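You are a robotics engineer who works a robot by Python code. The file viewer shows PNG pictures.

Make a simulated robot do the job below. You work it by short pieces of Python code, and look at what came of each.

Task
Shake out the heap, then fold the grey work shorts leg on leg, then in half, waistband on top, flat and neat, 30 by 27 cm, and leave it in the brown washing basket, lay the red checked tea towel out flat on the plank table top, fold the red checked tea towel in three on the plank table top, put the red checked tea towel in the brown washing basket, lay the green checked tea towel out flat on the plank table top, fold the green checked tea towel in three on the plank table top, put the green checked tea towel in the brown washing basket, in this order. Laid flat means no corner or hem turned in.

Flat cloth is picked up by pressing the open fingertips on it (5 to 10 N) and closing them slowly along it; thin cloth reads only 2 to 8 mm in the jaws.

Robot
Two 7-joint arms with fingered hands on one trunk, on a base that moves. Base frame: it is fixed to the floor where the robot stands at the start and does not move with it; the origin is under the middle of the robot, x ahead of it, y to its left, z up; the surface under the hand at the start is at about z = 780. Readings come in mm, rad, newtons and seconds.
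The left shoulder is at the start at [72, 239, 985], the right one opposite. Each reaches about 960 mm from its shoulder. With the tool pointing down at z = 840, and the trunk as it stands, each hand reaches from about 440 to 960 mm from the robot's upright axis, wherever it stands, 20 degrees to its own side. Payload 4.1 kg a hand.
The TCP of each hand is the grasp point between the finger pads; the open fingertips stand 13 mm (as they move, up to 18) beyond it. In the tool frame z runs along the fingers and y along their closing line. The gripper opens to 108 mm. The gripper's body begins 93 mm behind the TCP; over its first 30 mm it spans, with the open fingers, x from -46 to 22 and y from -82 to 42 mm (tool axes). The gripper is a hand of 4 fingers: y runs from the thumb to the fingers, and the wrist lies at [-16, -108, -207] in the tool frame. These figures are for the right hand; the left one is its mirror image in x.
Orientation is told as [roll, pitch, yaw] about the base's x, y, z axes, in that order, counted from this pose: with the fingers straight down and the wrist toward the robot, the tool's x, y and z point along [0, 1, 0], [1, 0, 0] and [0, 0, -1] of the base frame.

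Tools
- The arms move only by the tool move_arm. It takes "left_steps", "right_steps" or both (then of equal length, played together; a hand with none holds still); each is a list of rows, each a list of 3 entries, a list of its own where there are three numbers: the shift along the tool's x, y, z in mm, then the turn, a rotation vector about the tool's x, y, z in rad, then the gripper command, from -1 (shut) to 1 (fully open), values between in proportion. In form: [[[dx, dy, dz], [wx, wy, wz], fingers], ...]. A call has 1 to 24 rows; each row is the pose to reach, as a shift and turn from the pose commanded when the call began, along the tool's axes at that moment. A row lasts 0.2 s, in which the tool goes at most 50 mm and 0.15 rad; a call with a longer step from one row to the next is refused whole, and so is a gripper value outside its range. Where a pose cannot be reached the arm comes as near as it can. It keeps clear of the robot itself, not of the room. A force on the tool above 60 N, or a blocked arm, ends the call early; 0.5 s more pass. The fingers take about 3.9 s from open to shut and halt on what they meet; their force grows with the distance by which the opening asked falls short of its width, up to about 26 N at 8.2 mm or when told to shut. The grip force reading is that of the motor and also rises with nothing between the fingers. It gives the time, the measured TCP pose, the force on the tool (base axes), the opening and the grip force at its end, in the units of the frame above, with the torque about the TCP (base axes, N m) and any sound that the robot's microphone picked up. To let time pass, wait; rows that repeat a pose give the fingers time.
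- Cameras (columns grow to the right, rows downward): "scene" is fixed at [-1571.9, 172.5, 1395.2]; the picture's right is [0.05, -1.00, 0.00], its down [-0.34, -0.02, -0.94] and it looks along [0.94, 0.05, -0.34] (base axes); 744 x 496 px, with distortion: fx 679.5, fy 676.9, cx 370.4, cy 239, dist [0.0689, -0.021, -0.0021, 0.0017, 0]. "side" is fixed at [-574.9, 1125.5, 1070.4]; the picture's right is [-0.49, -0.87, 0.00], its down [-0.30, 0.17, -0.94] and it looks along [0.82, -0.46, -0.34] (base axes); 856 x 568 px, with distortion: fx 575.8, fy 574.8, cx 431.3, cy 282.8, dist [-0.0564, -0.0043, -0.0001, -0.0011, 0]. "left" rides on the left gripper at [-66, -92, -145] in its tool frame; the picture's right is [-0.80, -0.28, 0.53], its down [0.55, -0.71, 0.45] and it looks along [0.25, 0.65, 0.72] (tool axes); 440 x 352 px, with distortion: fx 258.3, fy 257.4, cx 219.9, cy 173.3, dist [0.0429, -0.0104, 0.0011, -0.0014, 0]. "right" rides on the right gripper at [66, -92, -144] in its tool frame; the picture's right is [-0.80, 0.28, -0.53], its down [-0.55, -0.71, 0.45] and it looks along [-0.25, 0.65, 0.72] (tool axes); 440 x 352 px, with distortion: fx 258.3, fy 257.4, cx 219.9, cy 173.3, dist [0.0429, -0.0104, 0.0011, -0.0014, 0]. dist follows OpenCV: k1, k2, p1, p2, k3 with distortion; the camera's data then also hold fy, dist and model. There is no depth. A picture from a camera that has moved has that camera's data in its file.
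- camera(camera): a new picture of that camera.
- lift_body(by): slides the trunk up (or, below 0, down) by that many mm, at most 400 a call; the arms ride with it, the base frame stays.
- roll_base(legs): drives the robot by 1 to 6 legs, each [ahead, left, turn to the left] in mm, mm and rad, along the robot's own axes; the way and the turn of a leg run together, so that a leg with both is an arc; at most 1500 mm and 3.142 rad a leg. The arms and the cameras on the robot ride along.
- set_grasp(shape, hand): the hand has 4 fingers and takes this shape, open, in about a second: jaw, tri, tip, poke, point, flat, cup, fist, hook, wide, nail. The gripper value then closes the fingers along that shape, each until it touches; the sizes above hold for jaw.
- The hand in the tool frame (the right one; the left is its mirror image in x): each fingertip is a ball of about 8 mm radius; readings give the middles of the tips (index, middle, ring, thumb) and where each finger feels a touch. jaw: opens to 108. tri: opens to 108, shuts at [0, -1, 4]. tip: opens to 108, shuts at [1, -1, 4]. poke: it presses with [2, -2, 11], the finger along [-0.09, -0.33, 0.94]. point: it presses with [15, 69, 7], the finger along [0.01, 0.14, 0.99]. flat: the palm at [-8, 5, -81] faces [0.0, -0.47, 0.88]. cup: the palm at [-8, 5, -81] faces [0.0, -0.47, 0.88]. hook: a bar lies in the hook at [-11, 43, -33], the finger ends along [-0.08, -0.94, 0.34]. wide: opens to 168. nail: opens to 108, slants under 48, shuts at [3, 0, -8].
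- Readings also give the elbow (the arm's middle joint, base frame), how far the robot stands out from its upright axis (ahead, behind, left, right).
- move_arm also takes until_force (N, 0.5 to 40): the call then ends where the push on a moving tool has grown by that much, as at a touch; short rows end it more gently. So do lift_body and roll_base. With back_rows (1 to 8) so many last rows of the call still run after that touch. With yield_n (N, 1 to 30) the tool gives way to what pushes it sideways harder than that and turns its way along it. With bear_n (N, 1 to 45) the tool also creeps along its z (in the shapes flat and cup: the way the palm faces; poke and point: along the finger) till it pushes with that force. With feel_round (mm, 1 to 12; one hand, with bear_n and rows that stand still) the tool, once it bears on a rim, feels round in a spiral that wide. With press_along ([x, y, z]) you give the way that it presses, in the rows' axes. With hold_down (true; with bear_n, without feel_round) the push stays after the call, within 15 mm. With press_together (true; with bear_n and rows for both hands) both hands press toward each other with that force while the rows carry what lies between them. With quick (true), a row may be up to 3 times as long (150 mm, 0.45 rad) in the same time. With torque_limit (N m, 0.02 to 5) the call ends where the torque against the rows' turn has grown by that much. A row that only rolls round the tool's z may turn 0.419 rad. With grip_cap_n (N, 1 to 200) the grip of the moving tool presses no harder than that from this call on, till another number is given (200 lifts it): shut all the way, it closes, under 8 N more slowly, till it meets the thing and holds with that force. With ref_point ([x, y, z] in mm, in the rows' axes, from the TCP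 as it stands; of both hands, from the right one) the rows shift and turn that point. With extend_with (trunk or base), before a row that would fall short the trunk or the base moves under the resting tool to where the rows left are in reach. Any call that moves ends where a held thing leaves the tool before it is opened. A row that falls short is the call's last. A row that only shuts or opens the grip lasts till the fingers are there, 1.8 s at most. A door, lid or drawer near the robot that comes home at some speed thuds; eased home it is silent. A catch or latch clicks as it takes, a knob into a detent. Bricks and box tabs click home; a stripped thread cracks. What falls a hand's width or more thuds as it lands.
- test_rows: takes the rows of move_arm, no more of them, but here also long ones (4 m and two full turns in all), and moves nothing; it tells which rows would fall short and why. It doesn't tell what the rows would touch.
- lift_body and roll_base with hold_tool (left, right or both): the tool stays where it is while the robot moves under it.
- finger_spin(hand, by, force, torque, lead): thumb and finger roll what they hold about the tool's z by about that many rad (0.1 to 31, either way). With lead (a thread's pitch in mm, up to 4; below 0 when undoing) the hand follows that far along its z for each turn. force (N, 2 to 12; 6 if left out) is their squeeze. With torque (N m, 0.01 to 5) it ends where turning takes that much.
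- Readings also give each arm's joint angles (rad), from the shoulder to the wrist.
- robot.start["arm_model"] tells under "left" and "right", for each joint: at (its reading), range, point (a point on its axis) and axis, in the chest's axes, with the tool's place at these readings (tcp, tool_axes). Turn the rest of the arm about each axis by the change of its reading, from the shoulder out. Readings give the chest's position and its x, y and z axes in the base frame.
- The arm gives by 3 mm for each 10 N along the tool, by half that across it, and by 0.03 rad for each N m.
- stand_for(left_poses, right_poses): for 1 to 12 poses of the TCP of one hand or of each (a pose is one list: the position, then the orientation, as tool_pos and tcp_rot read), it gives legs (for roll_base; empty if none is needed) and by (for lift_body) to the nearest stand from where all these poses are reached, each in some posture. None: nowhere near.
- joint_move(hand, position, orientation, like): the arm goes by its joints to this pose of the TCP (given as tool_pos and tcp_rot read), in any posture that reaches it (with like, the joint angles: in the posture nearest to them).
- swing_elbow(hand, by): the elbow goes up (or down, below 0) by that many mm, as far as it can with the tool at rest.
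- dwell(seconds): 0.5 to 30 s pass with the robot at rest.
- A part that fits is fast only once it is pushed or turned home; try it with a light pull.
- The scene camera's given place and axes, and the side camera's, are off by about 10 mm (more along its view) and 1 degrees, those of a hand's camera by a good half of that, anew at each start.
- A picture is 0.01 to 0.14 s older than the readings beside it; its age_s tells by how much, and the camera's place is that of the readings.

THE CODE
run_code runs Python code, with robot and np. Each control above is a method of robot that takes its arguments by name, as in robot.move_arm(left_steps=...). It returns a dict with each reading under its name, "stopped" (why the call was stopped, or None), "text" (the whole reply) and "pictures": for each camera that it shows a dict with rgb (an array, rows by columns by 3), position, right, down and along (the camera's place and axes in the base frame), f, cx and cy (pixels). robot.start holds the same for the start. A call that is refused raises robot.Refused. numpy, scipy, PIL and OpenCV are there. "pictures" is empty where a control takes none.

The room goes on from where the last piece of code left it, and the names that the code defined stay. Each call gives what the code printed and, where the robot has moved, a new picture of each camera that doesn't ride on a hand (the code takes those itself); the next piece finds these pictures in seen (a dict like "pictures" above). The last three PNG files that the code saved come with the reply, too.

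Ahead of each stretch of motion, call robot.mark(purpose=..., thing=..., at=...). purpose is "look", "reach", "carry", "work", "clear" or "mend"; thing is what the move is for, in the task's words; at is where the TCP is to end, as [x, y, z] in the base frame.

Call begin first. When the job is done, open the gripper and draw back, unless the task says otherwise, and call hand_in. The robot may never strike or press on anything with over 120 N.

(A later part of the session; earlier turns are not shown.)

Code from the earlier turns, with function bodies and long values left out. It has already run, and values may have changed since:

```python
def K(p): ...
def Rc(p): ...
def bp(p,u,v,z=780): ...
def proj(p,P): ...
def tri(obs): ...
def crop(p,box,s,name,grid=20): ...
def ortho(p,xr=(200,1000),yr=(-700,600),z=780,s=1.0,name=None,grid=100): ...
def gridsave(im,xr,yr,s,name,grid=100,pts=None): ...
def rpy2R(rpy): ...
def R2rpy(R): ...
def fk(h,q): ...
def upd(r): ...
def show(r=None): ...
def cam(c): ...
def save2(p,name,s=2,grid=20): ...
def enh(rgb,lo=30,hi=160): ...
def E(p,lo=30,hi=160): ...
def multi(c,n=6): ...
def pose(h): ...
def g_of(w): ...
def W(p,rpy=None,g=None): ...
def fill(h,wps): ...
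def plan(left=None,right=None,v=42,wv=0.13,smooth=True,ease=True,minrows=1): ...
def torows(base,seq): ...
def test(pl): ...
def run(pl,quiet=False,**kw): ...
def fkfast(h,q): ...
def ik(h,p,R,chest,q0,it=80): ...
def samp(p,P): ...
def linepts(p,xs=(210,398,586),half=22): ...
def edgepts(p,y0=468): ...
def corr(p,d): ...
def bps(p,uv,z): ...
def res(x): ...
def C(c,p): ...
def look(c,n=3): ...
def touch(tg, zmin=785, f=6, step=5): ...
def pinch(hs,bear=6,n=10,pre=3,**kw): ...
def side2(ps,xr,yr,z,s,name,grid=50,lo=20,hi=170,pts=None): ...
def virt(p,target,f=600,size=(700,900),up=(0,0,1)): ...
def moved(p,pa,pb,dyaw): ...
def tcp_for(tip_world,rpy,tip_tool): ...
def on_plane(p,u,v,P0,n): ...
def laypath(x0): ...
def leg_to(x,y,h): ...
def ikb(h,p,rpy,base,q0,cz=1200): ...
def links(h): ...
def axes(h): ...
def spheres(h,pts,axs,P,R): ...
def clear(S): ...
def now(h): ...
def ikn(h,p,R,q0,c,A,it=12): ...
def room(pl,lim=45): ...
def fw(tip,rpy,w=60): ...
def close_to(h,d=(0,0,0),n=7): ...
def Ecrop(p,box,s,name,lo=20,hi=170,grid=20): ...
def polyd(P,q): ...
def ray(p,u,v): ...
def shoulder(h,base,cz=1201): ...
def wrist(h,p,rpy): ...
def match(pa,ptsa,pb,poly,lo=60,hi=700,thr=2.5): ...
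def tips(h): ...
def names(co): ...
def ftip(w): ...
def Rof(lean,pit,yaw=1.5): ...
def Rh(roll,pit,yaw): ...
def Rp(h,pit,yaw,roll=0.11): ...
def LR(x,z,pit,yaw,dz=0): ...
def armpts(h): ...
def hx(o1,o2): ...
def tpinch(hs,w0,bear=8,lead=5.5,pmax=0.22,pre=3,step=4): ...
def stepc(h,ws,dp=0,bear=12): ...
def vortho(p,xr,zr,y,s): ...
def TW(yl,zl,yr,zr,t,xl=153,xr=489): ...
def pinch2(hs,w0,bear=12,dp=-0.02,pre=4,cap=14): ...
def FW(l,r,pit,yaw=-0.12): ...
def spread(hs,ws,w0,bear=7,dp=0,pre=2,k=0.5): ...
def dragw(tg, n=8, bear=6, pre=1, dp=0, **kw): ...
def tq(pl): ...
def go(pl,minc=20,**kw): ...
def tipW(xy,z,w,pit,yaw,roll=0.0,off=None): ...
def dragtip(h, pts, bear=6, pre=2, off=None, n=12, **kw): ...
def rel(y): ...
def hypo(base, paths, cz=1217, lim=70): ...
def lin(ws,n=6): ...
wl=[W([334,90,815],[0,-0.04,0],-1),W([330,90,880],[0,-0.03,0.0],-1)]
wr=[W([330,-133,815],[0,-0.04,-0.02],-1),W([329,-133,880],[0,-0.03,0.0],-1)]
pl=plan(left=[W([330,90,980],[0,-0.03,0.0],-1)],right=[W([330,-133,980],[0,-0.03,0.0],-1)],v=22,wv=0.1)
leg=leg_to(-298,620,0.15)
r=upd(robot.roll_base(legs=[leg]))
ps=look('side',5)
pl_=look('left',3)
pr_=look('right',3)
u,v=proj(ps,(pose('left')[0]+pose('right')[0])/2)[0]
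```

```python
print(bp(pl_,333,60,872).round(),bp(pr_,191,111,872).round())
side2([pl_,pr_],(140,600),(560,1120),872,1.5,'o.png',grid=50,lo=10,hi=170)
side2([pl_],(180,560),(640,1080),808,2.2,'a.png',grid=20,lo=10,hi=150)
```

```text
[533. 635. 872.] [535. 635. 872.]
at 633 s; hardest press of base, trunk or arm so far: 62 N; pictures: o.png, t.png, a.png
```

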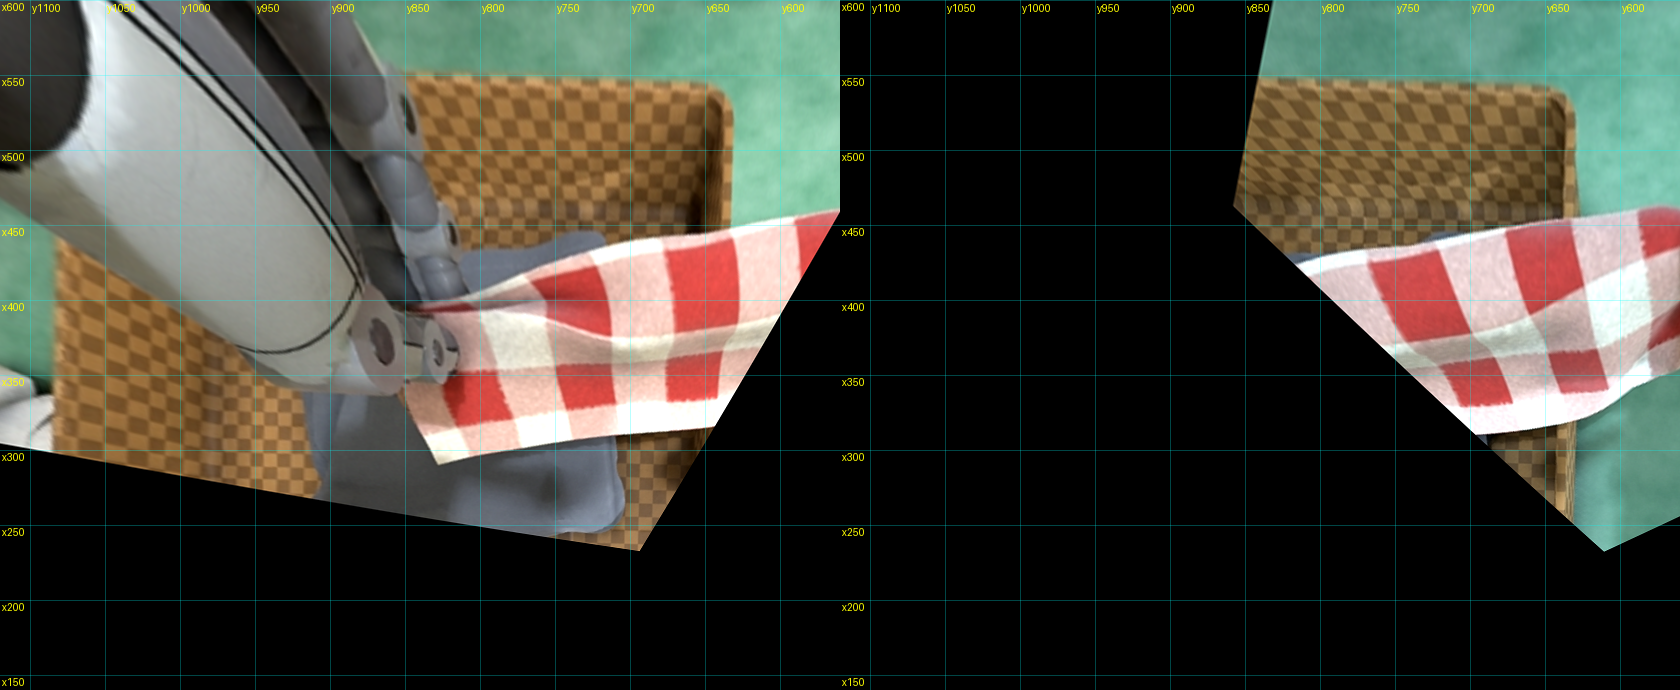

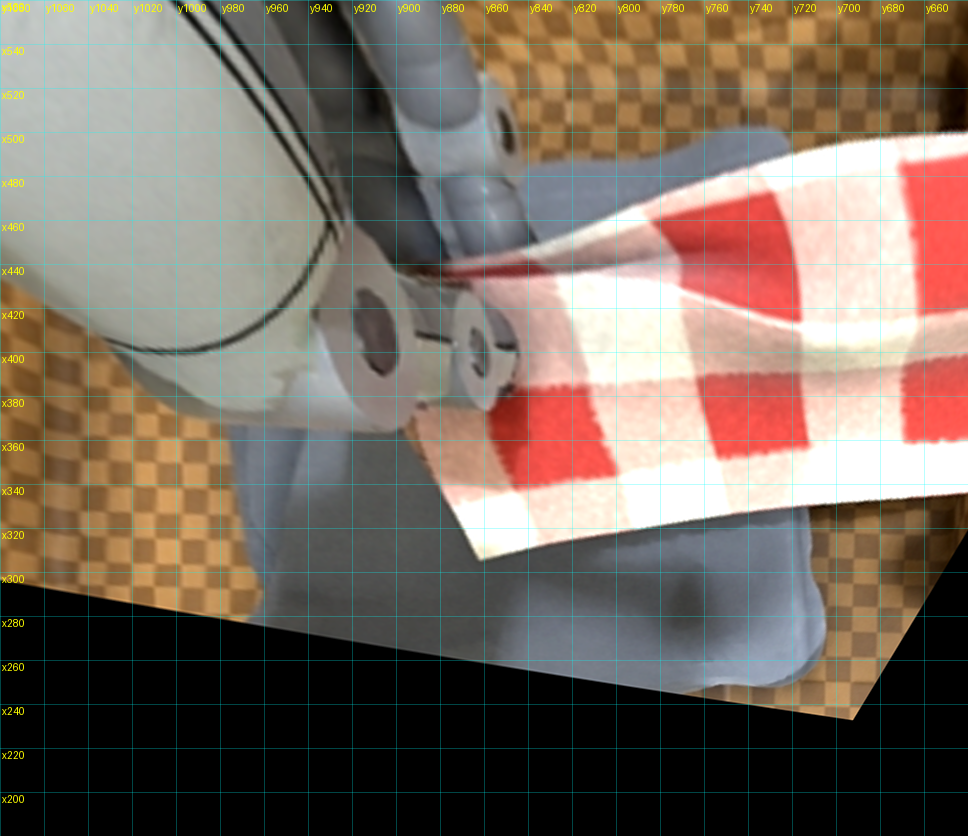

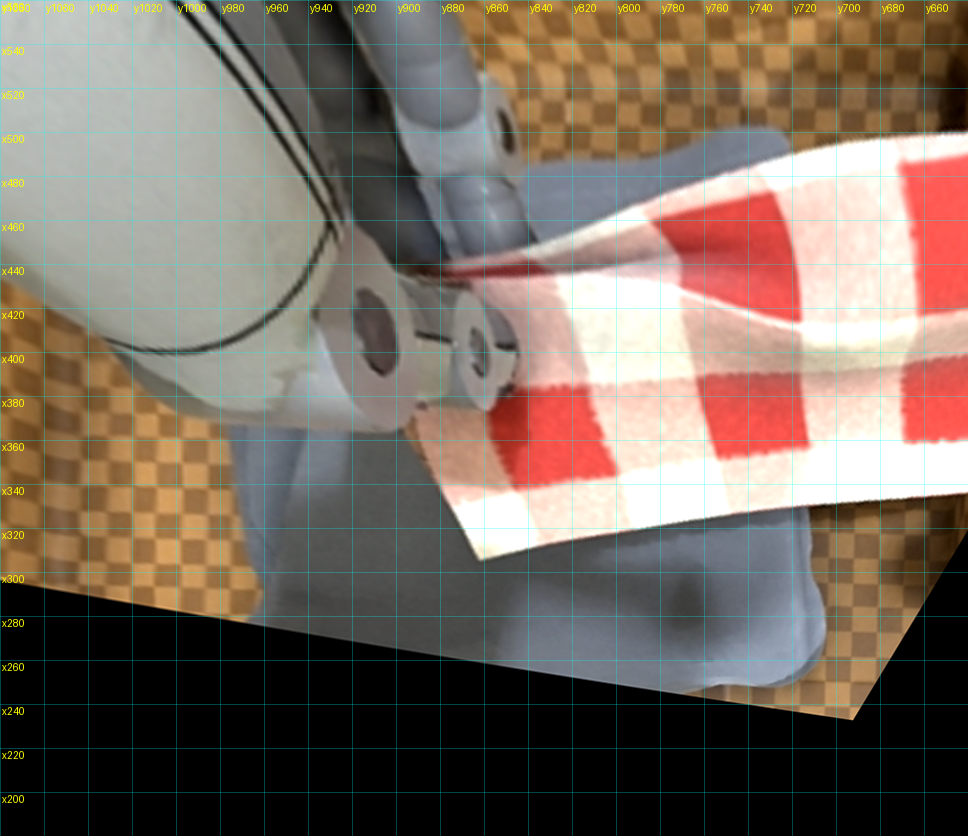

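```python
def pair(x,z,pit=-0.022,yc=845,half=111.5,yaw=-0.03,g=-1):
    n=np.array([-np.sin(yaw),np.cos(yaw)])*half
    return W([x+n[0],yc+n[1],z],[0,pit,yaw],g),W([x-n[0],yc-n[1],z],[0,pit,yaw],g)
robot.mark(purpose='carry',thing='red checked tea towel',at=[278,956,880])
P=[pair(312,975,yc=760,yaw=0.06),pair(290,950,yc=835,yaw=-0.02),pair(276,882)]
pl=plan(left=[a for a,b in P],right=[b for a,b in P],v=20,wv=0.1)
r=go(pl)
if r is not None:
    ps=look('side',5);pl_=look('left',3); pr_=look('right',3)
    side2([pl_,pr_],(180,520),(660,1040),808,2.2,'o.png',grid=20,lo=10,hi=170)
    u,v=proj(ps,(pose('left')[0]+pose('right')[0])/2)[0]
    Ecrop(ps,(int(u-130),int(v-50),int(u+130),int(v+70)),5,'s.png',lo=30,hi=255)
```

```text
ROOM left {'shelf': (42, 'elbow', 13)} end q [ 1.45  1.21 -2.05  2.07  0.34 -0.69  1.76]
ROOM right {} end q [ 0.96  0.35 -1.24  1.91  0.34 -1.82  1.68]
t 637.2 stopped None base [-298.3, 612.8, 0.142] chest [-291.6, 619.0, 1218.0]
  left [279.2, 956.5, 882.2] [0.0, -0.026, -0.033] F [2.4, -1.2, 1.6] w 12.1 gf 18.2 elb [-30.0, 1181.0, 1279.0] q [1.45, 1.22, -2.06, 2.08, 0.33, -0.7, 1.77]
  right [272.9, 733.9, 882.3] [-0.003, -0.021, -0.032] F [-1.4, -1.1, 1.8] w 10.4 gf 18.0 elb [147.0, 387.0, 1019.0] q [0.95, 0.35, -1.24, 1.92, 0.34, -1.83, 1.67]
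NOTE ["left joints allow a turn about the tool's z of: [6.283, -1.92]", "right joints allow a turn about the tool's z of: [1.047, -4.712]", 'hardest press of base, trunk or arm so far: 62 N', 'stops so far: 2']
at 637 s; hardest press of base, trunk or arm so far: 62 N; pictures: scene, side, t.png, o.png, s.png
```

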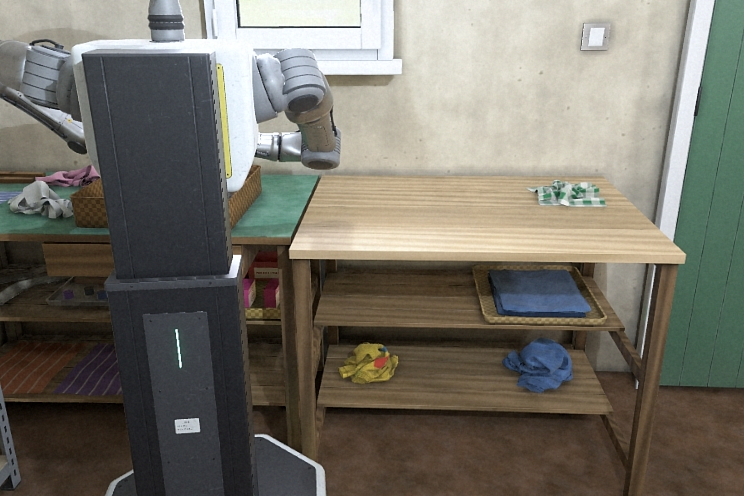

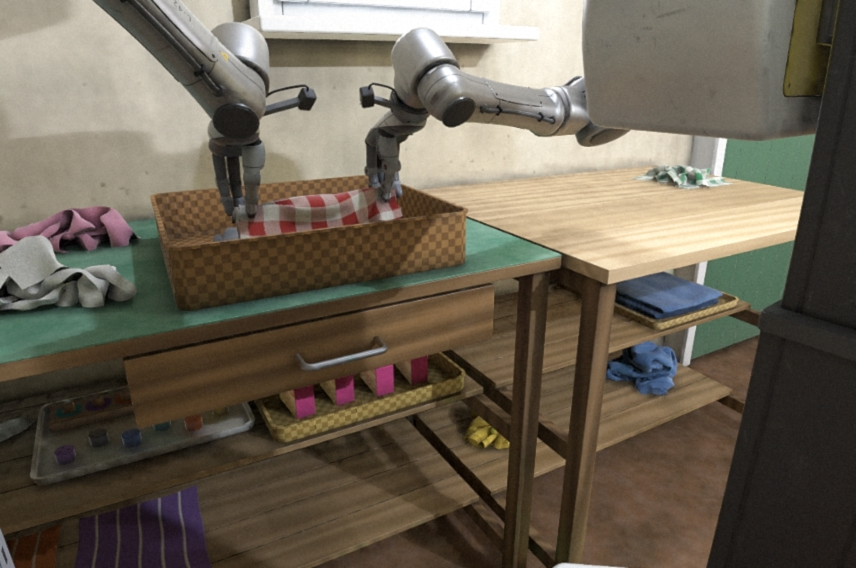

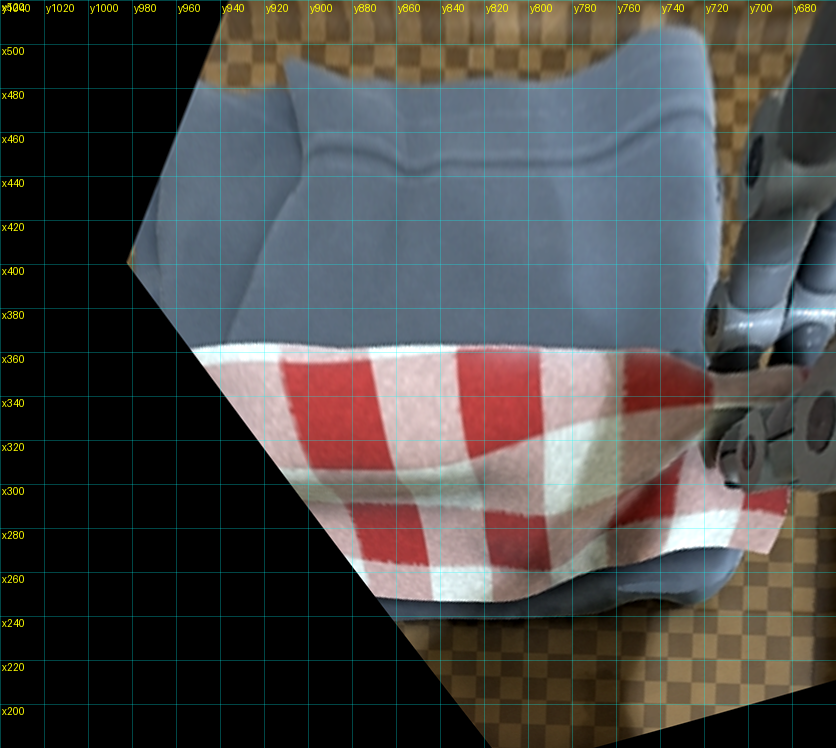

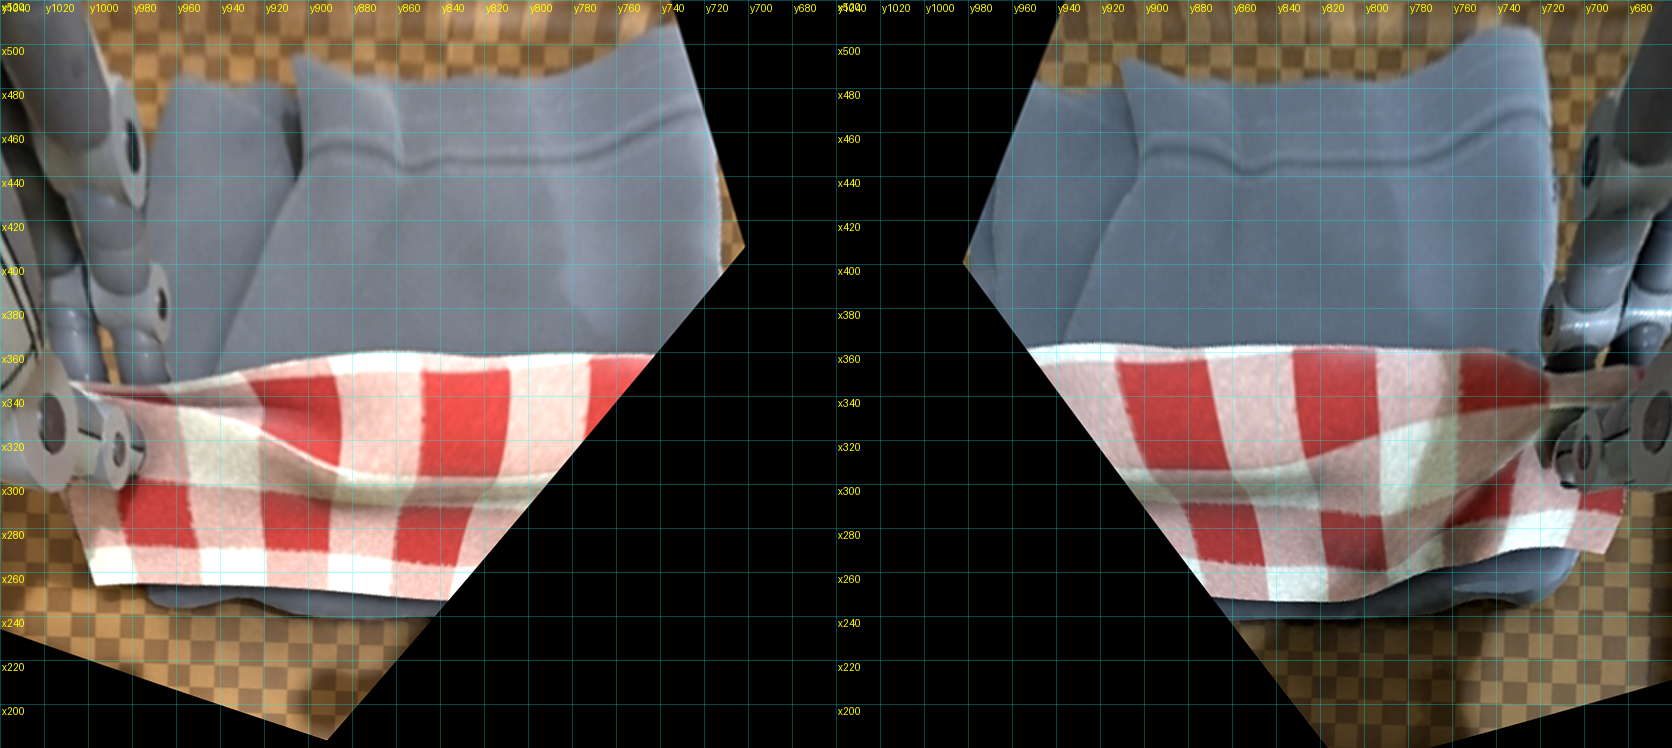

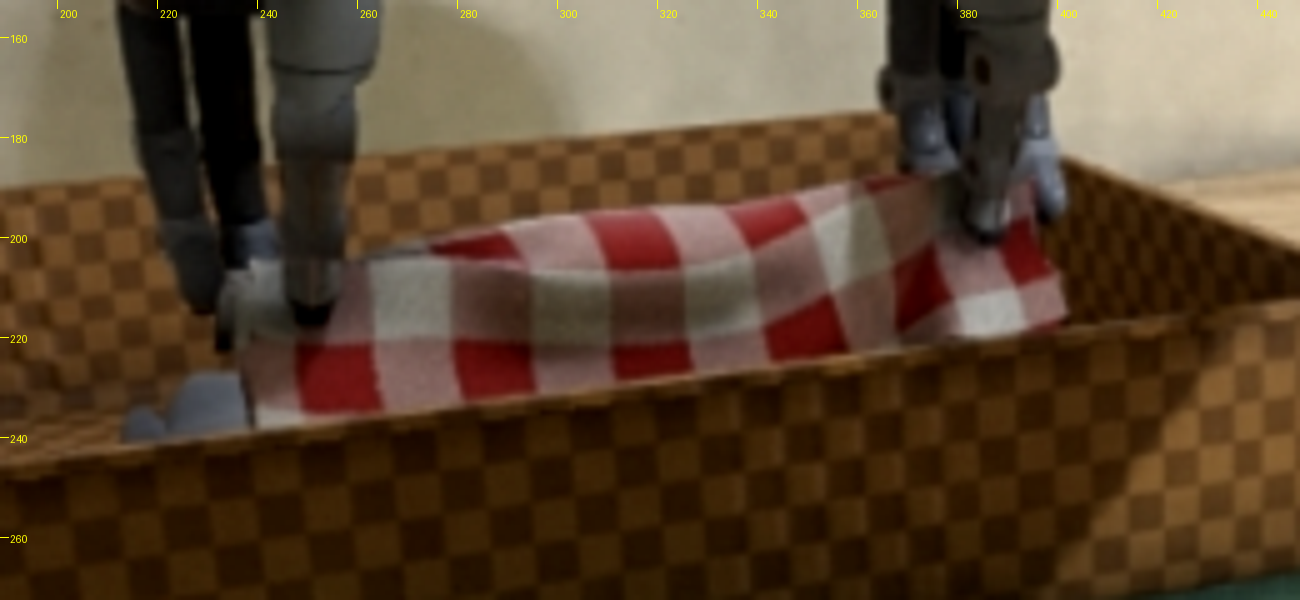

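```python
robot.mark(purpose='carry',thing='red checked tea towel',at=[310,952,815])
P=[pair(283,866,yc=843),pair(299,848,yc=841),pair(309,836,yc=840)]
pl=plan(left=[a for a,b in P],right=[b for a,b in P],v=9,wv=0.1)
r=go(pl,quiet=True)
if r is not None:
    a,b=pair(306,800,yc=840)
    r=touch({'left':a[0][:2],'right':b[0][:2]},zmin=802,f=5,step=4)
    ps=look('side',5);pl_=look('left',3); pr_=look('right',3)
    side2([pl_,pr_],(200,440),(660,1020),808,2.3,'o.png',grid=20,lo=10,hi=170)
    save2(pl_,'l.png',2); save2(pr_,'r.png',2)
```

```text
ROOM left {'shelf': (42, 'elbow', 0)} end q [ 1.37  1.09 -2.03  1.89  0.31 -0.64  1.79]
ROOM right {} end q [ 0.93  0.36 -1.27  1.77  0.31 -1.66  1.65]
NOTE ["left joints allow a turn about the tool's z of: [6.283, -2.094]", "right joints allow a turn about the tool's z of: [1.396, -1.571]", 'hardest press of base, trunk or arm so far: 62 N', 'stops so far: 2']
t 641.5 stopped stopped in row 8 (right hand): the force on the tool changed by as much as was asked; the commanded pose now lies on the row's line, as far along as the tool got base [-298.2, 612.8, 0.142] chest [-291.8, 618.9, 1217.9]
  left [309.7, 952.1, 814.0] [-0.003, -0.019, -0.028] F [1.4, -2.2, 2.1] w 12.0 gf 17.7 elb [-1.0, 1163.0, 1221.0] q [1.3, 1.08, -1.99, 1.87, 0.28, -0.65, 1.79]
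  right [302.1, 729.1, 816.3] [0.005, -0.028, -0.031] F [0.6, 1.2, 3.7] w 10.7 gf 18.3 elb [135.0, 378.0, 1001.0] q [0.9, 0.36, -1.3, 1.76, 0.27, -1.63, 1.66]
NOTE ["left joints allow a turn about the tool's z of: [6.283, -1.222]", "right joints allow a turn about the tool's z of: [1.396, -1.571]", 'hardest press of base, trunk or arm so far: 62 N', 'stops so far: 2', "stopped in row 8 (right hand): the force on the tool changed by as much as was asked; the commanded pose now lies on the row's line, as far along as the tool got"]
at 642 s; hardest press of base, trunk or arm so far: 62 N; pictures: scene, side, o.png, l.png, r.png
```

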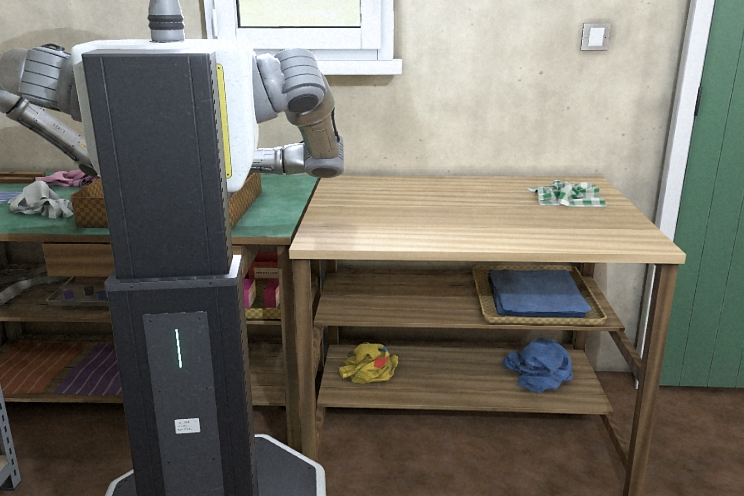

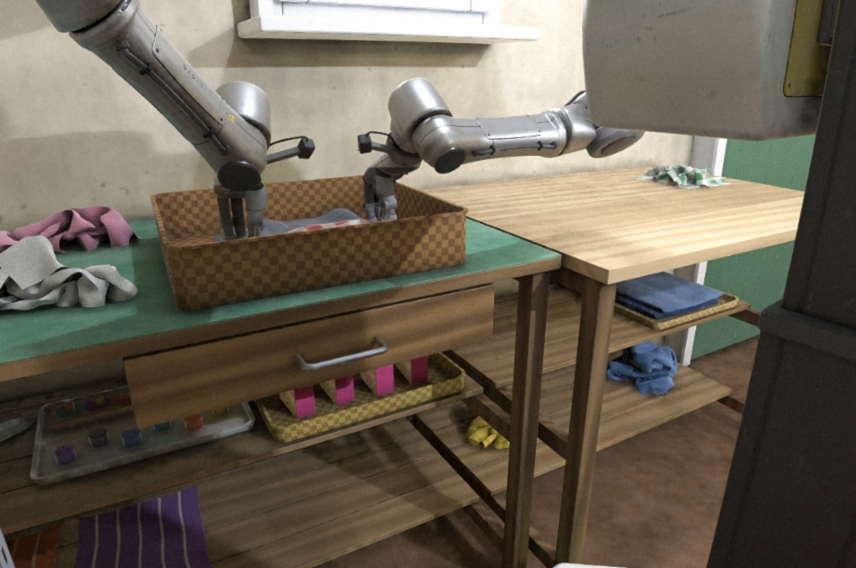

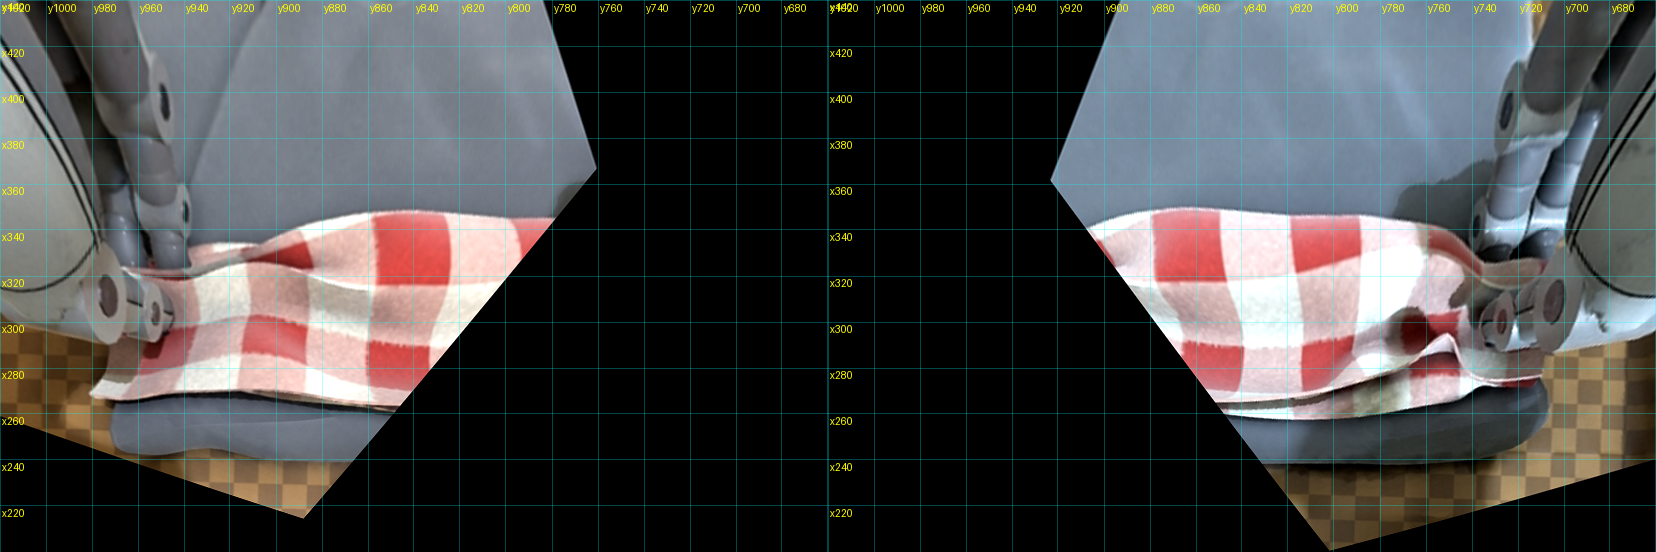

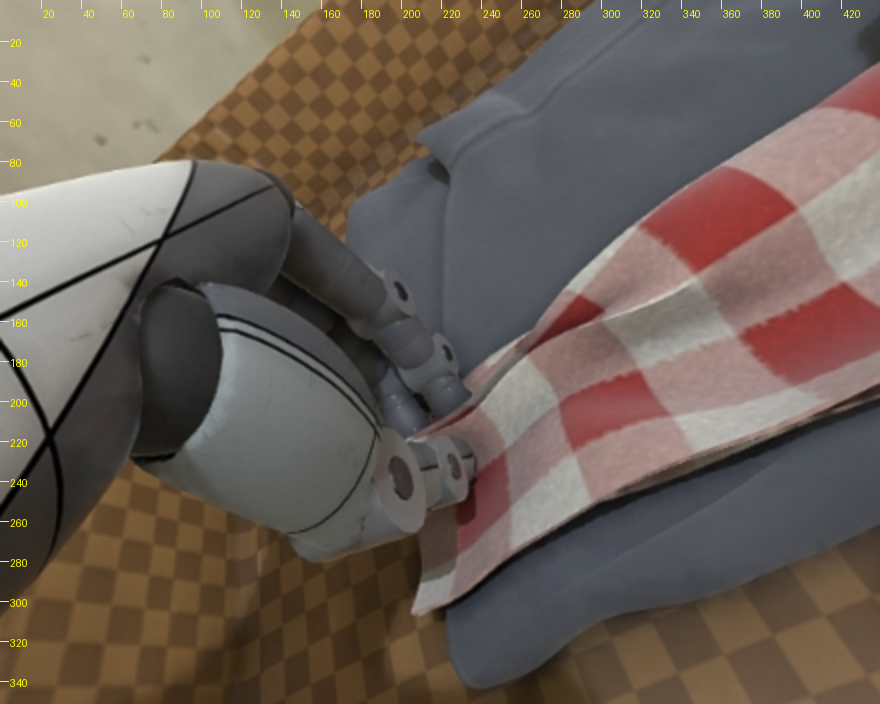

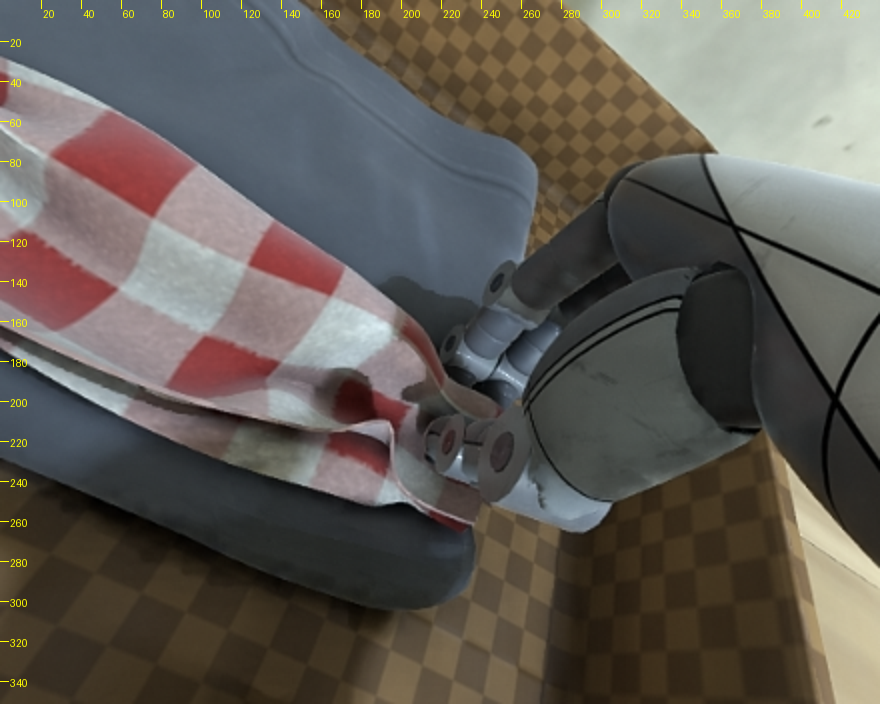

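```python
robot.mark(purpose='clear',thing='red checked tea towel',at=[330,951,814])
r=spread(['left','right'],list(np.arange(14,39,4)),10,bear=4,dp=-0.035,pre=0,k=-0.42)
pl_=look('left',3); pr_=look('right',3)
side2([pl_,pr_],(200,520),(660,1020),808,2.3,'o.png',grid=20,lo=10,hi=170)
save2(pl_,'l.png',2); save2(pr_,'r.png',2)
```

```text
t 643.5 stopped None base [-298.3, 612.8, 0.142] chest [-291.6, 619.0, 1217.9]
  left [322.1, 951.7, 812.2] [0.0, -0.056, -0.026] F [-0.4, -2.0, 1.8] w 41.9 gf 0.1 elb [-1.0, 1162.0, 1211.0] q [1.27, 1.07, -1.96, 1.84, 0.23, -0.65, 1.81]
  right [314.0, 728.0, 814.6] [0.004, -0.054, -0.03] F [-0.8, -1.4, 4.6] w 42.2 gf 0.0 elb [136.0, 378.0, 1002.0] q [0.9, 0.36, -1.3, 1.73, 0.24, -1.61, 1.66]
['left_torque: [0.22, 0.14, 0.19]', 'left_fingertips: [[-8.9, 26.3, 3.9], [9.6, 26.8, 3.8], [27.4, 26.8, -0.1], [3.0, -31.0, 3.2]]', 'right_torque: [0.33, 0.07, 0.18]', 'right_fingertips: [[8.5, 26.0, 4.0], [-9.5, 26.5, 3.6], [-28.8, 27.0, 1.3], [-3.0, -31.3, 2.9]]']
at 643 s; hardest press of base, trunk or arm so far: 62 N; pictures: scene, side, o.png, l.png, r.png
```

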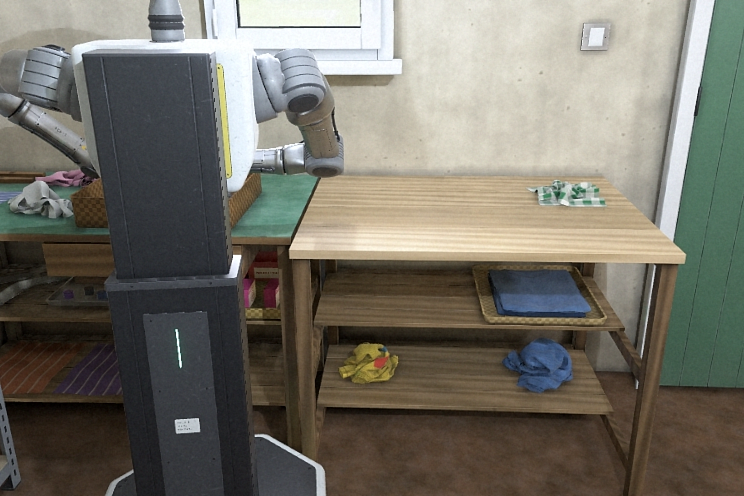

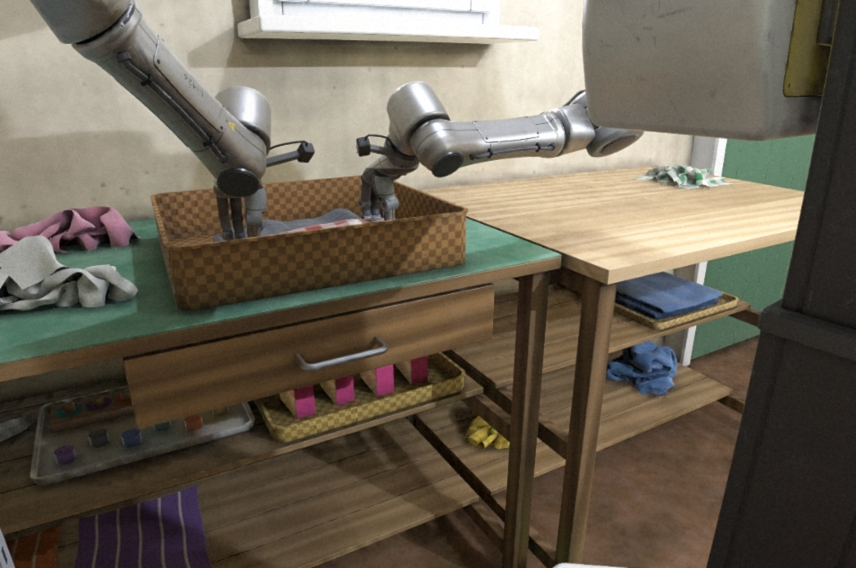

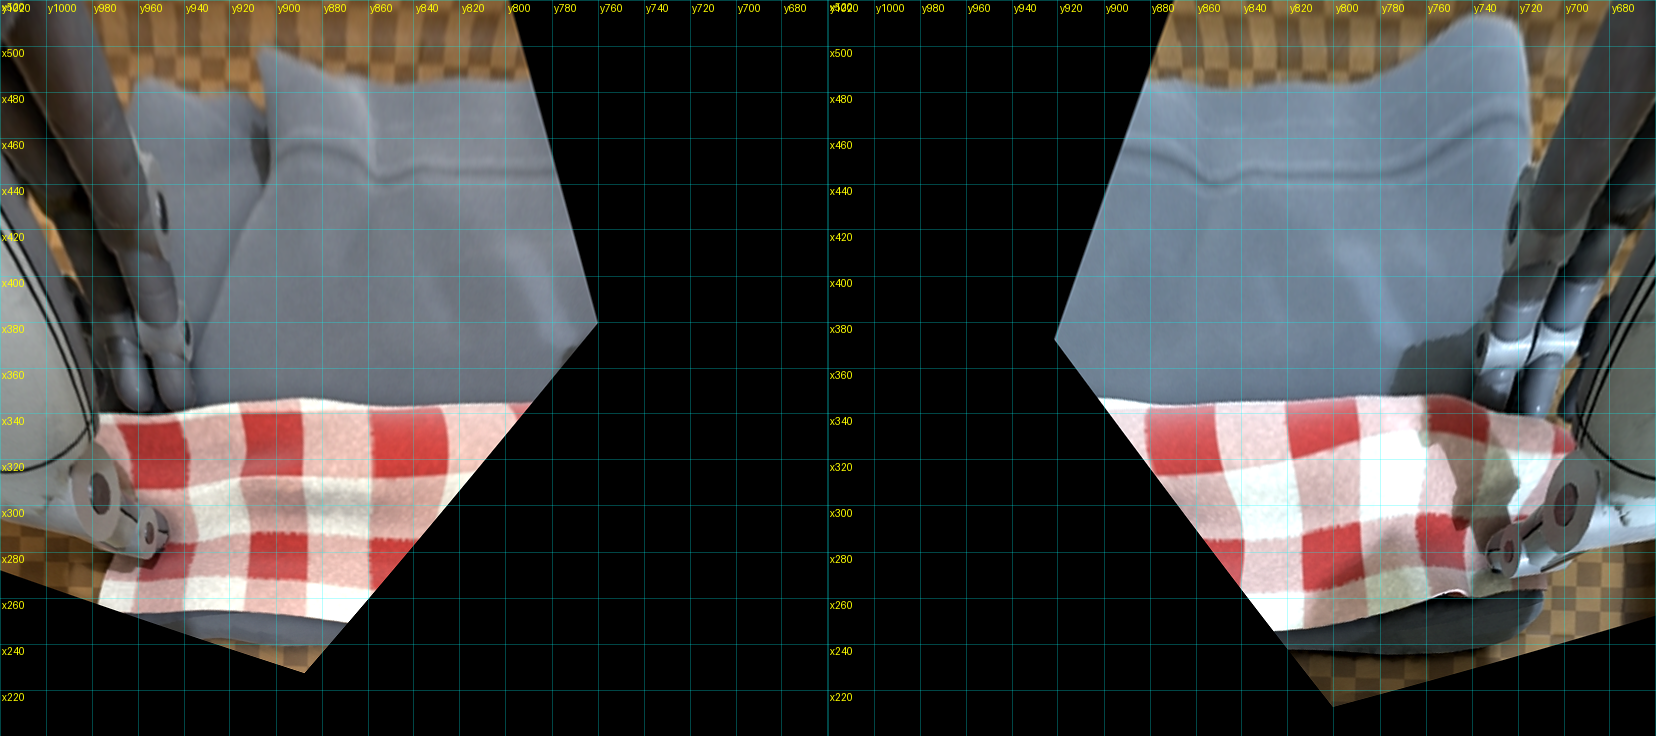

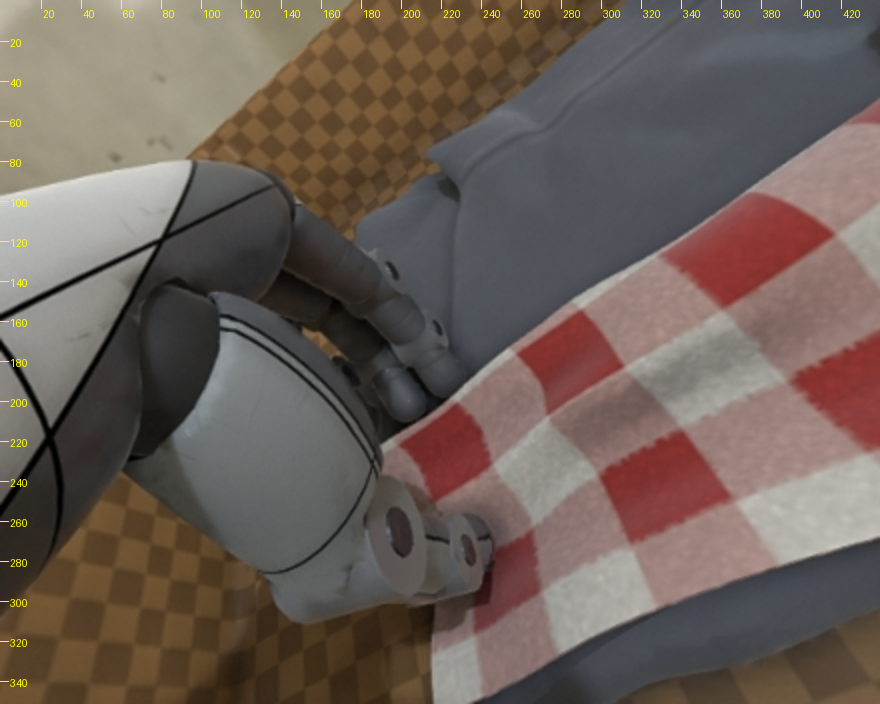

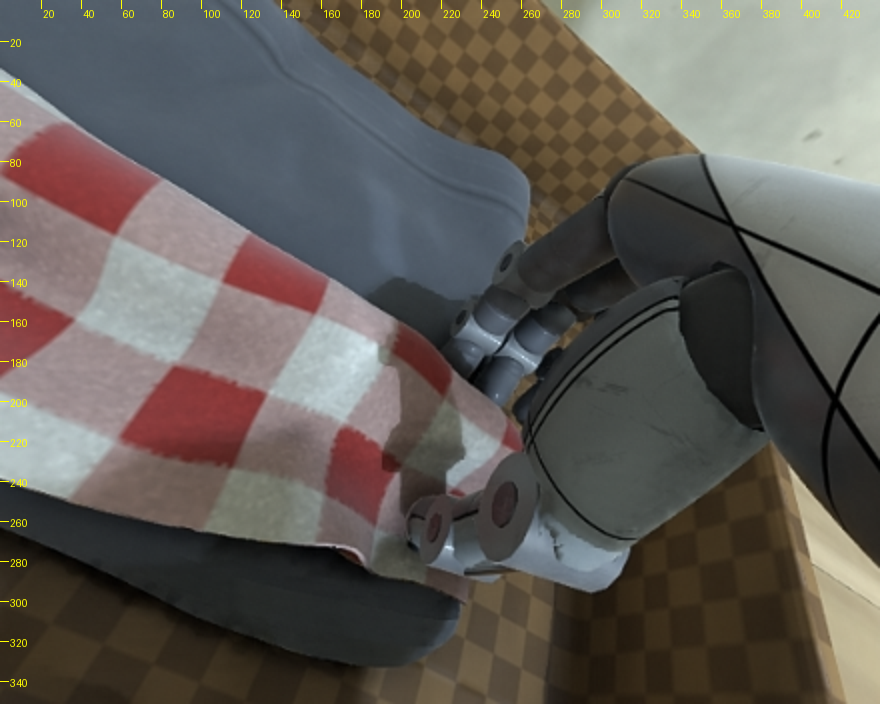

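```python
robot.mark(purpose='clear',thing='red checked tea towel',at=[362,951,885])
P=[pair(322,840,pit=-0.03,yc=840,g=g_of(44)),pair(360,885,pit=0.15,yc=840,g=g_of(44))]
pl=plan(left=[a for a,b in P],right=[b for a,b in P],v=14,wv=0.1)
r=go(pl)
pl_=look('left',3); pr_=look('right',3);ps=look('side',5)
side2([pl_,pr_],(220,440),(670,1010),812,2.5,'o.png',grid=20,lo=10,hi=190)
Ecrop(pl_,(150,130,440,352),4,'l.png',lo=10,hi=200); Ecrop(pr_,(0,130,290,352),4,'r.png',lo=10,hi=200)
```

```text
ROOM left {} end q [ 1.68  0.95 -2.22  1.75  0.97 -0.48  1.43]
ROOM right {'bk_right': (42, 'palm', 0)} end q [ 1.04  0.36 -1.11  1.63  0.6  -1.64  1.48]
t 646.1 stopped None base [-298.3, 612.8, 0.142] chest [-290.7, 618.9, 1217.8]
  left [362.6, 950.8, 884.1] [-0.005, 0.148, -0.031] F [1.0, -1.9, 1.5] w 43.3 gf 0.0 elb [43.0, 1111.0, 1309.0] q [1.64, 0.98, -2.15, 1.77, 0.97, -0.53, 1.4]
  right [356.5, 729.1, 884.6] [-0.003, 0.143, -0.03] F [0.1, -1.1, -0.4] w 44.1 gf 0.1 elb [168.0, 394.0, 1055.0] q [1.04, 0.37, -1.11, 1.65, 0.59, -1.65, 1.49]
NOTE ["left joints allow a turn about the tool's z of: [0.349, -1.047]", "right joints allow a turn about the tool's z of: [1.047, -2.443]", 'hardest press of base, trunk or arm so far: 62 N', 'stops so far: 2']
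at 646 s; hardest press of base, trunk or arm so far: 62 N; pictures: scene, side, o.png, l.png, r.png
```

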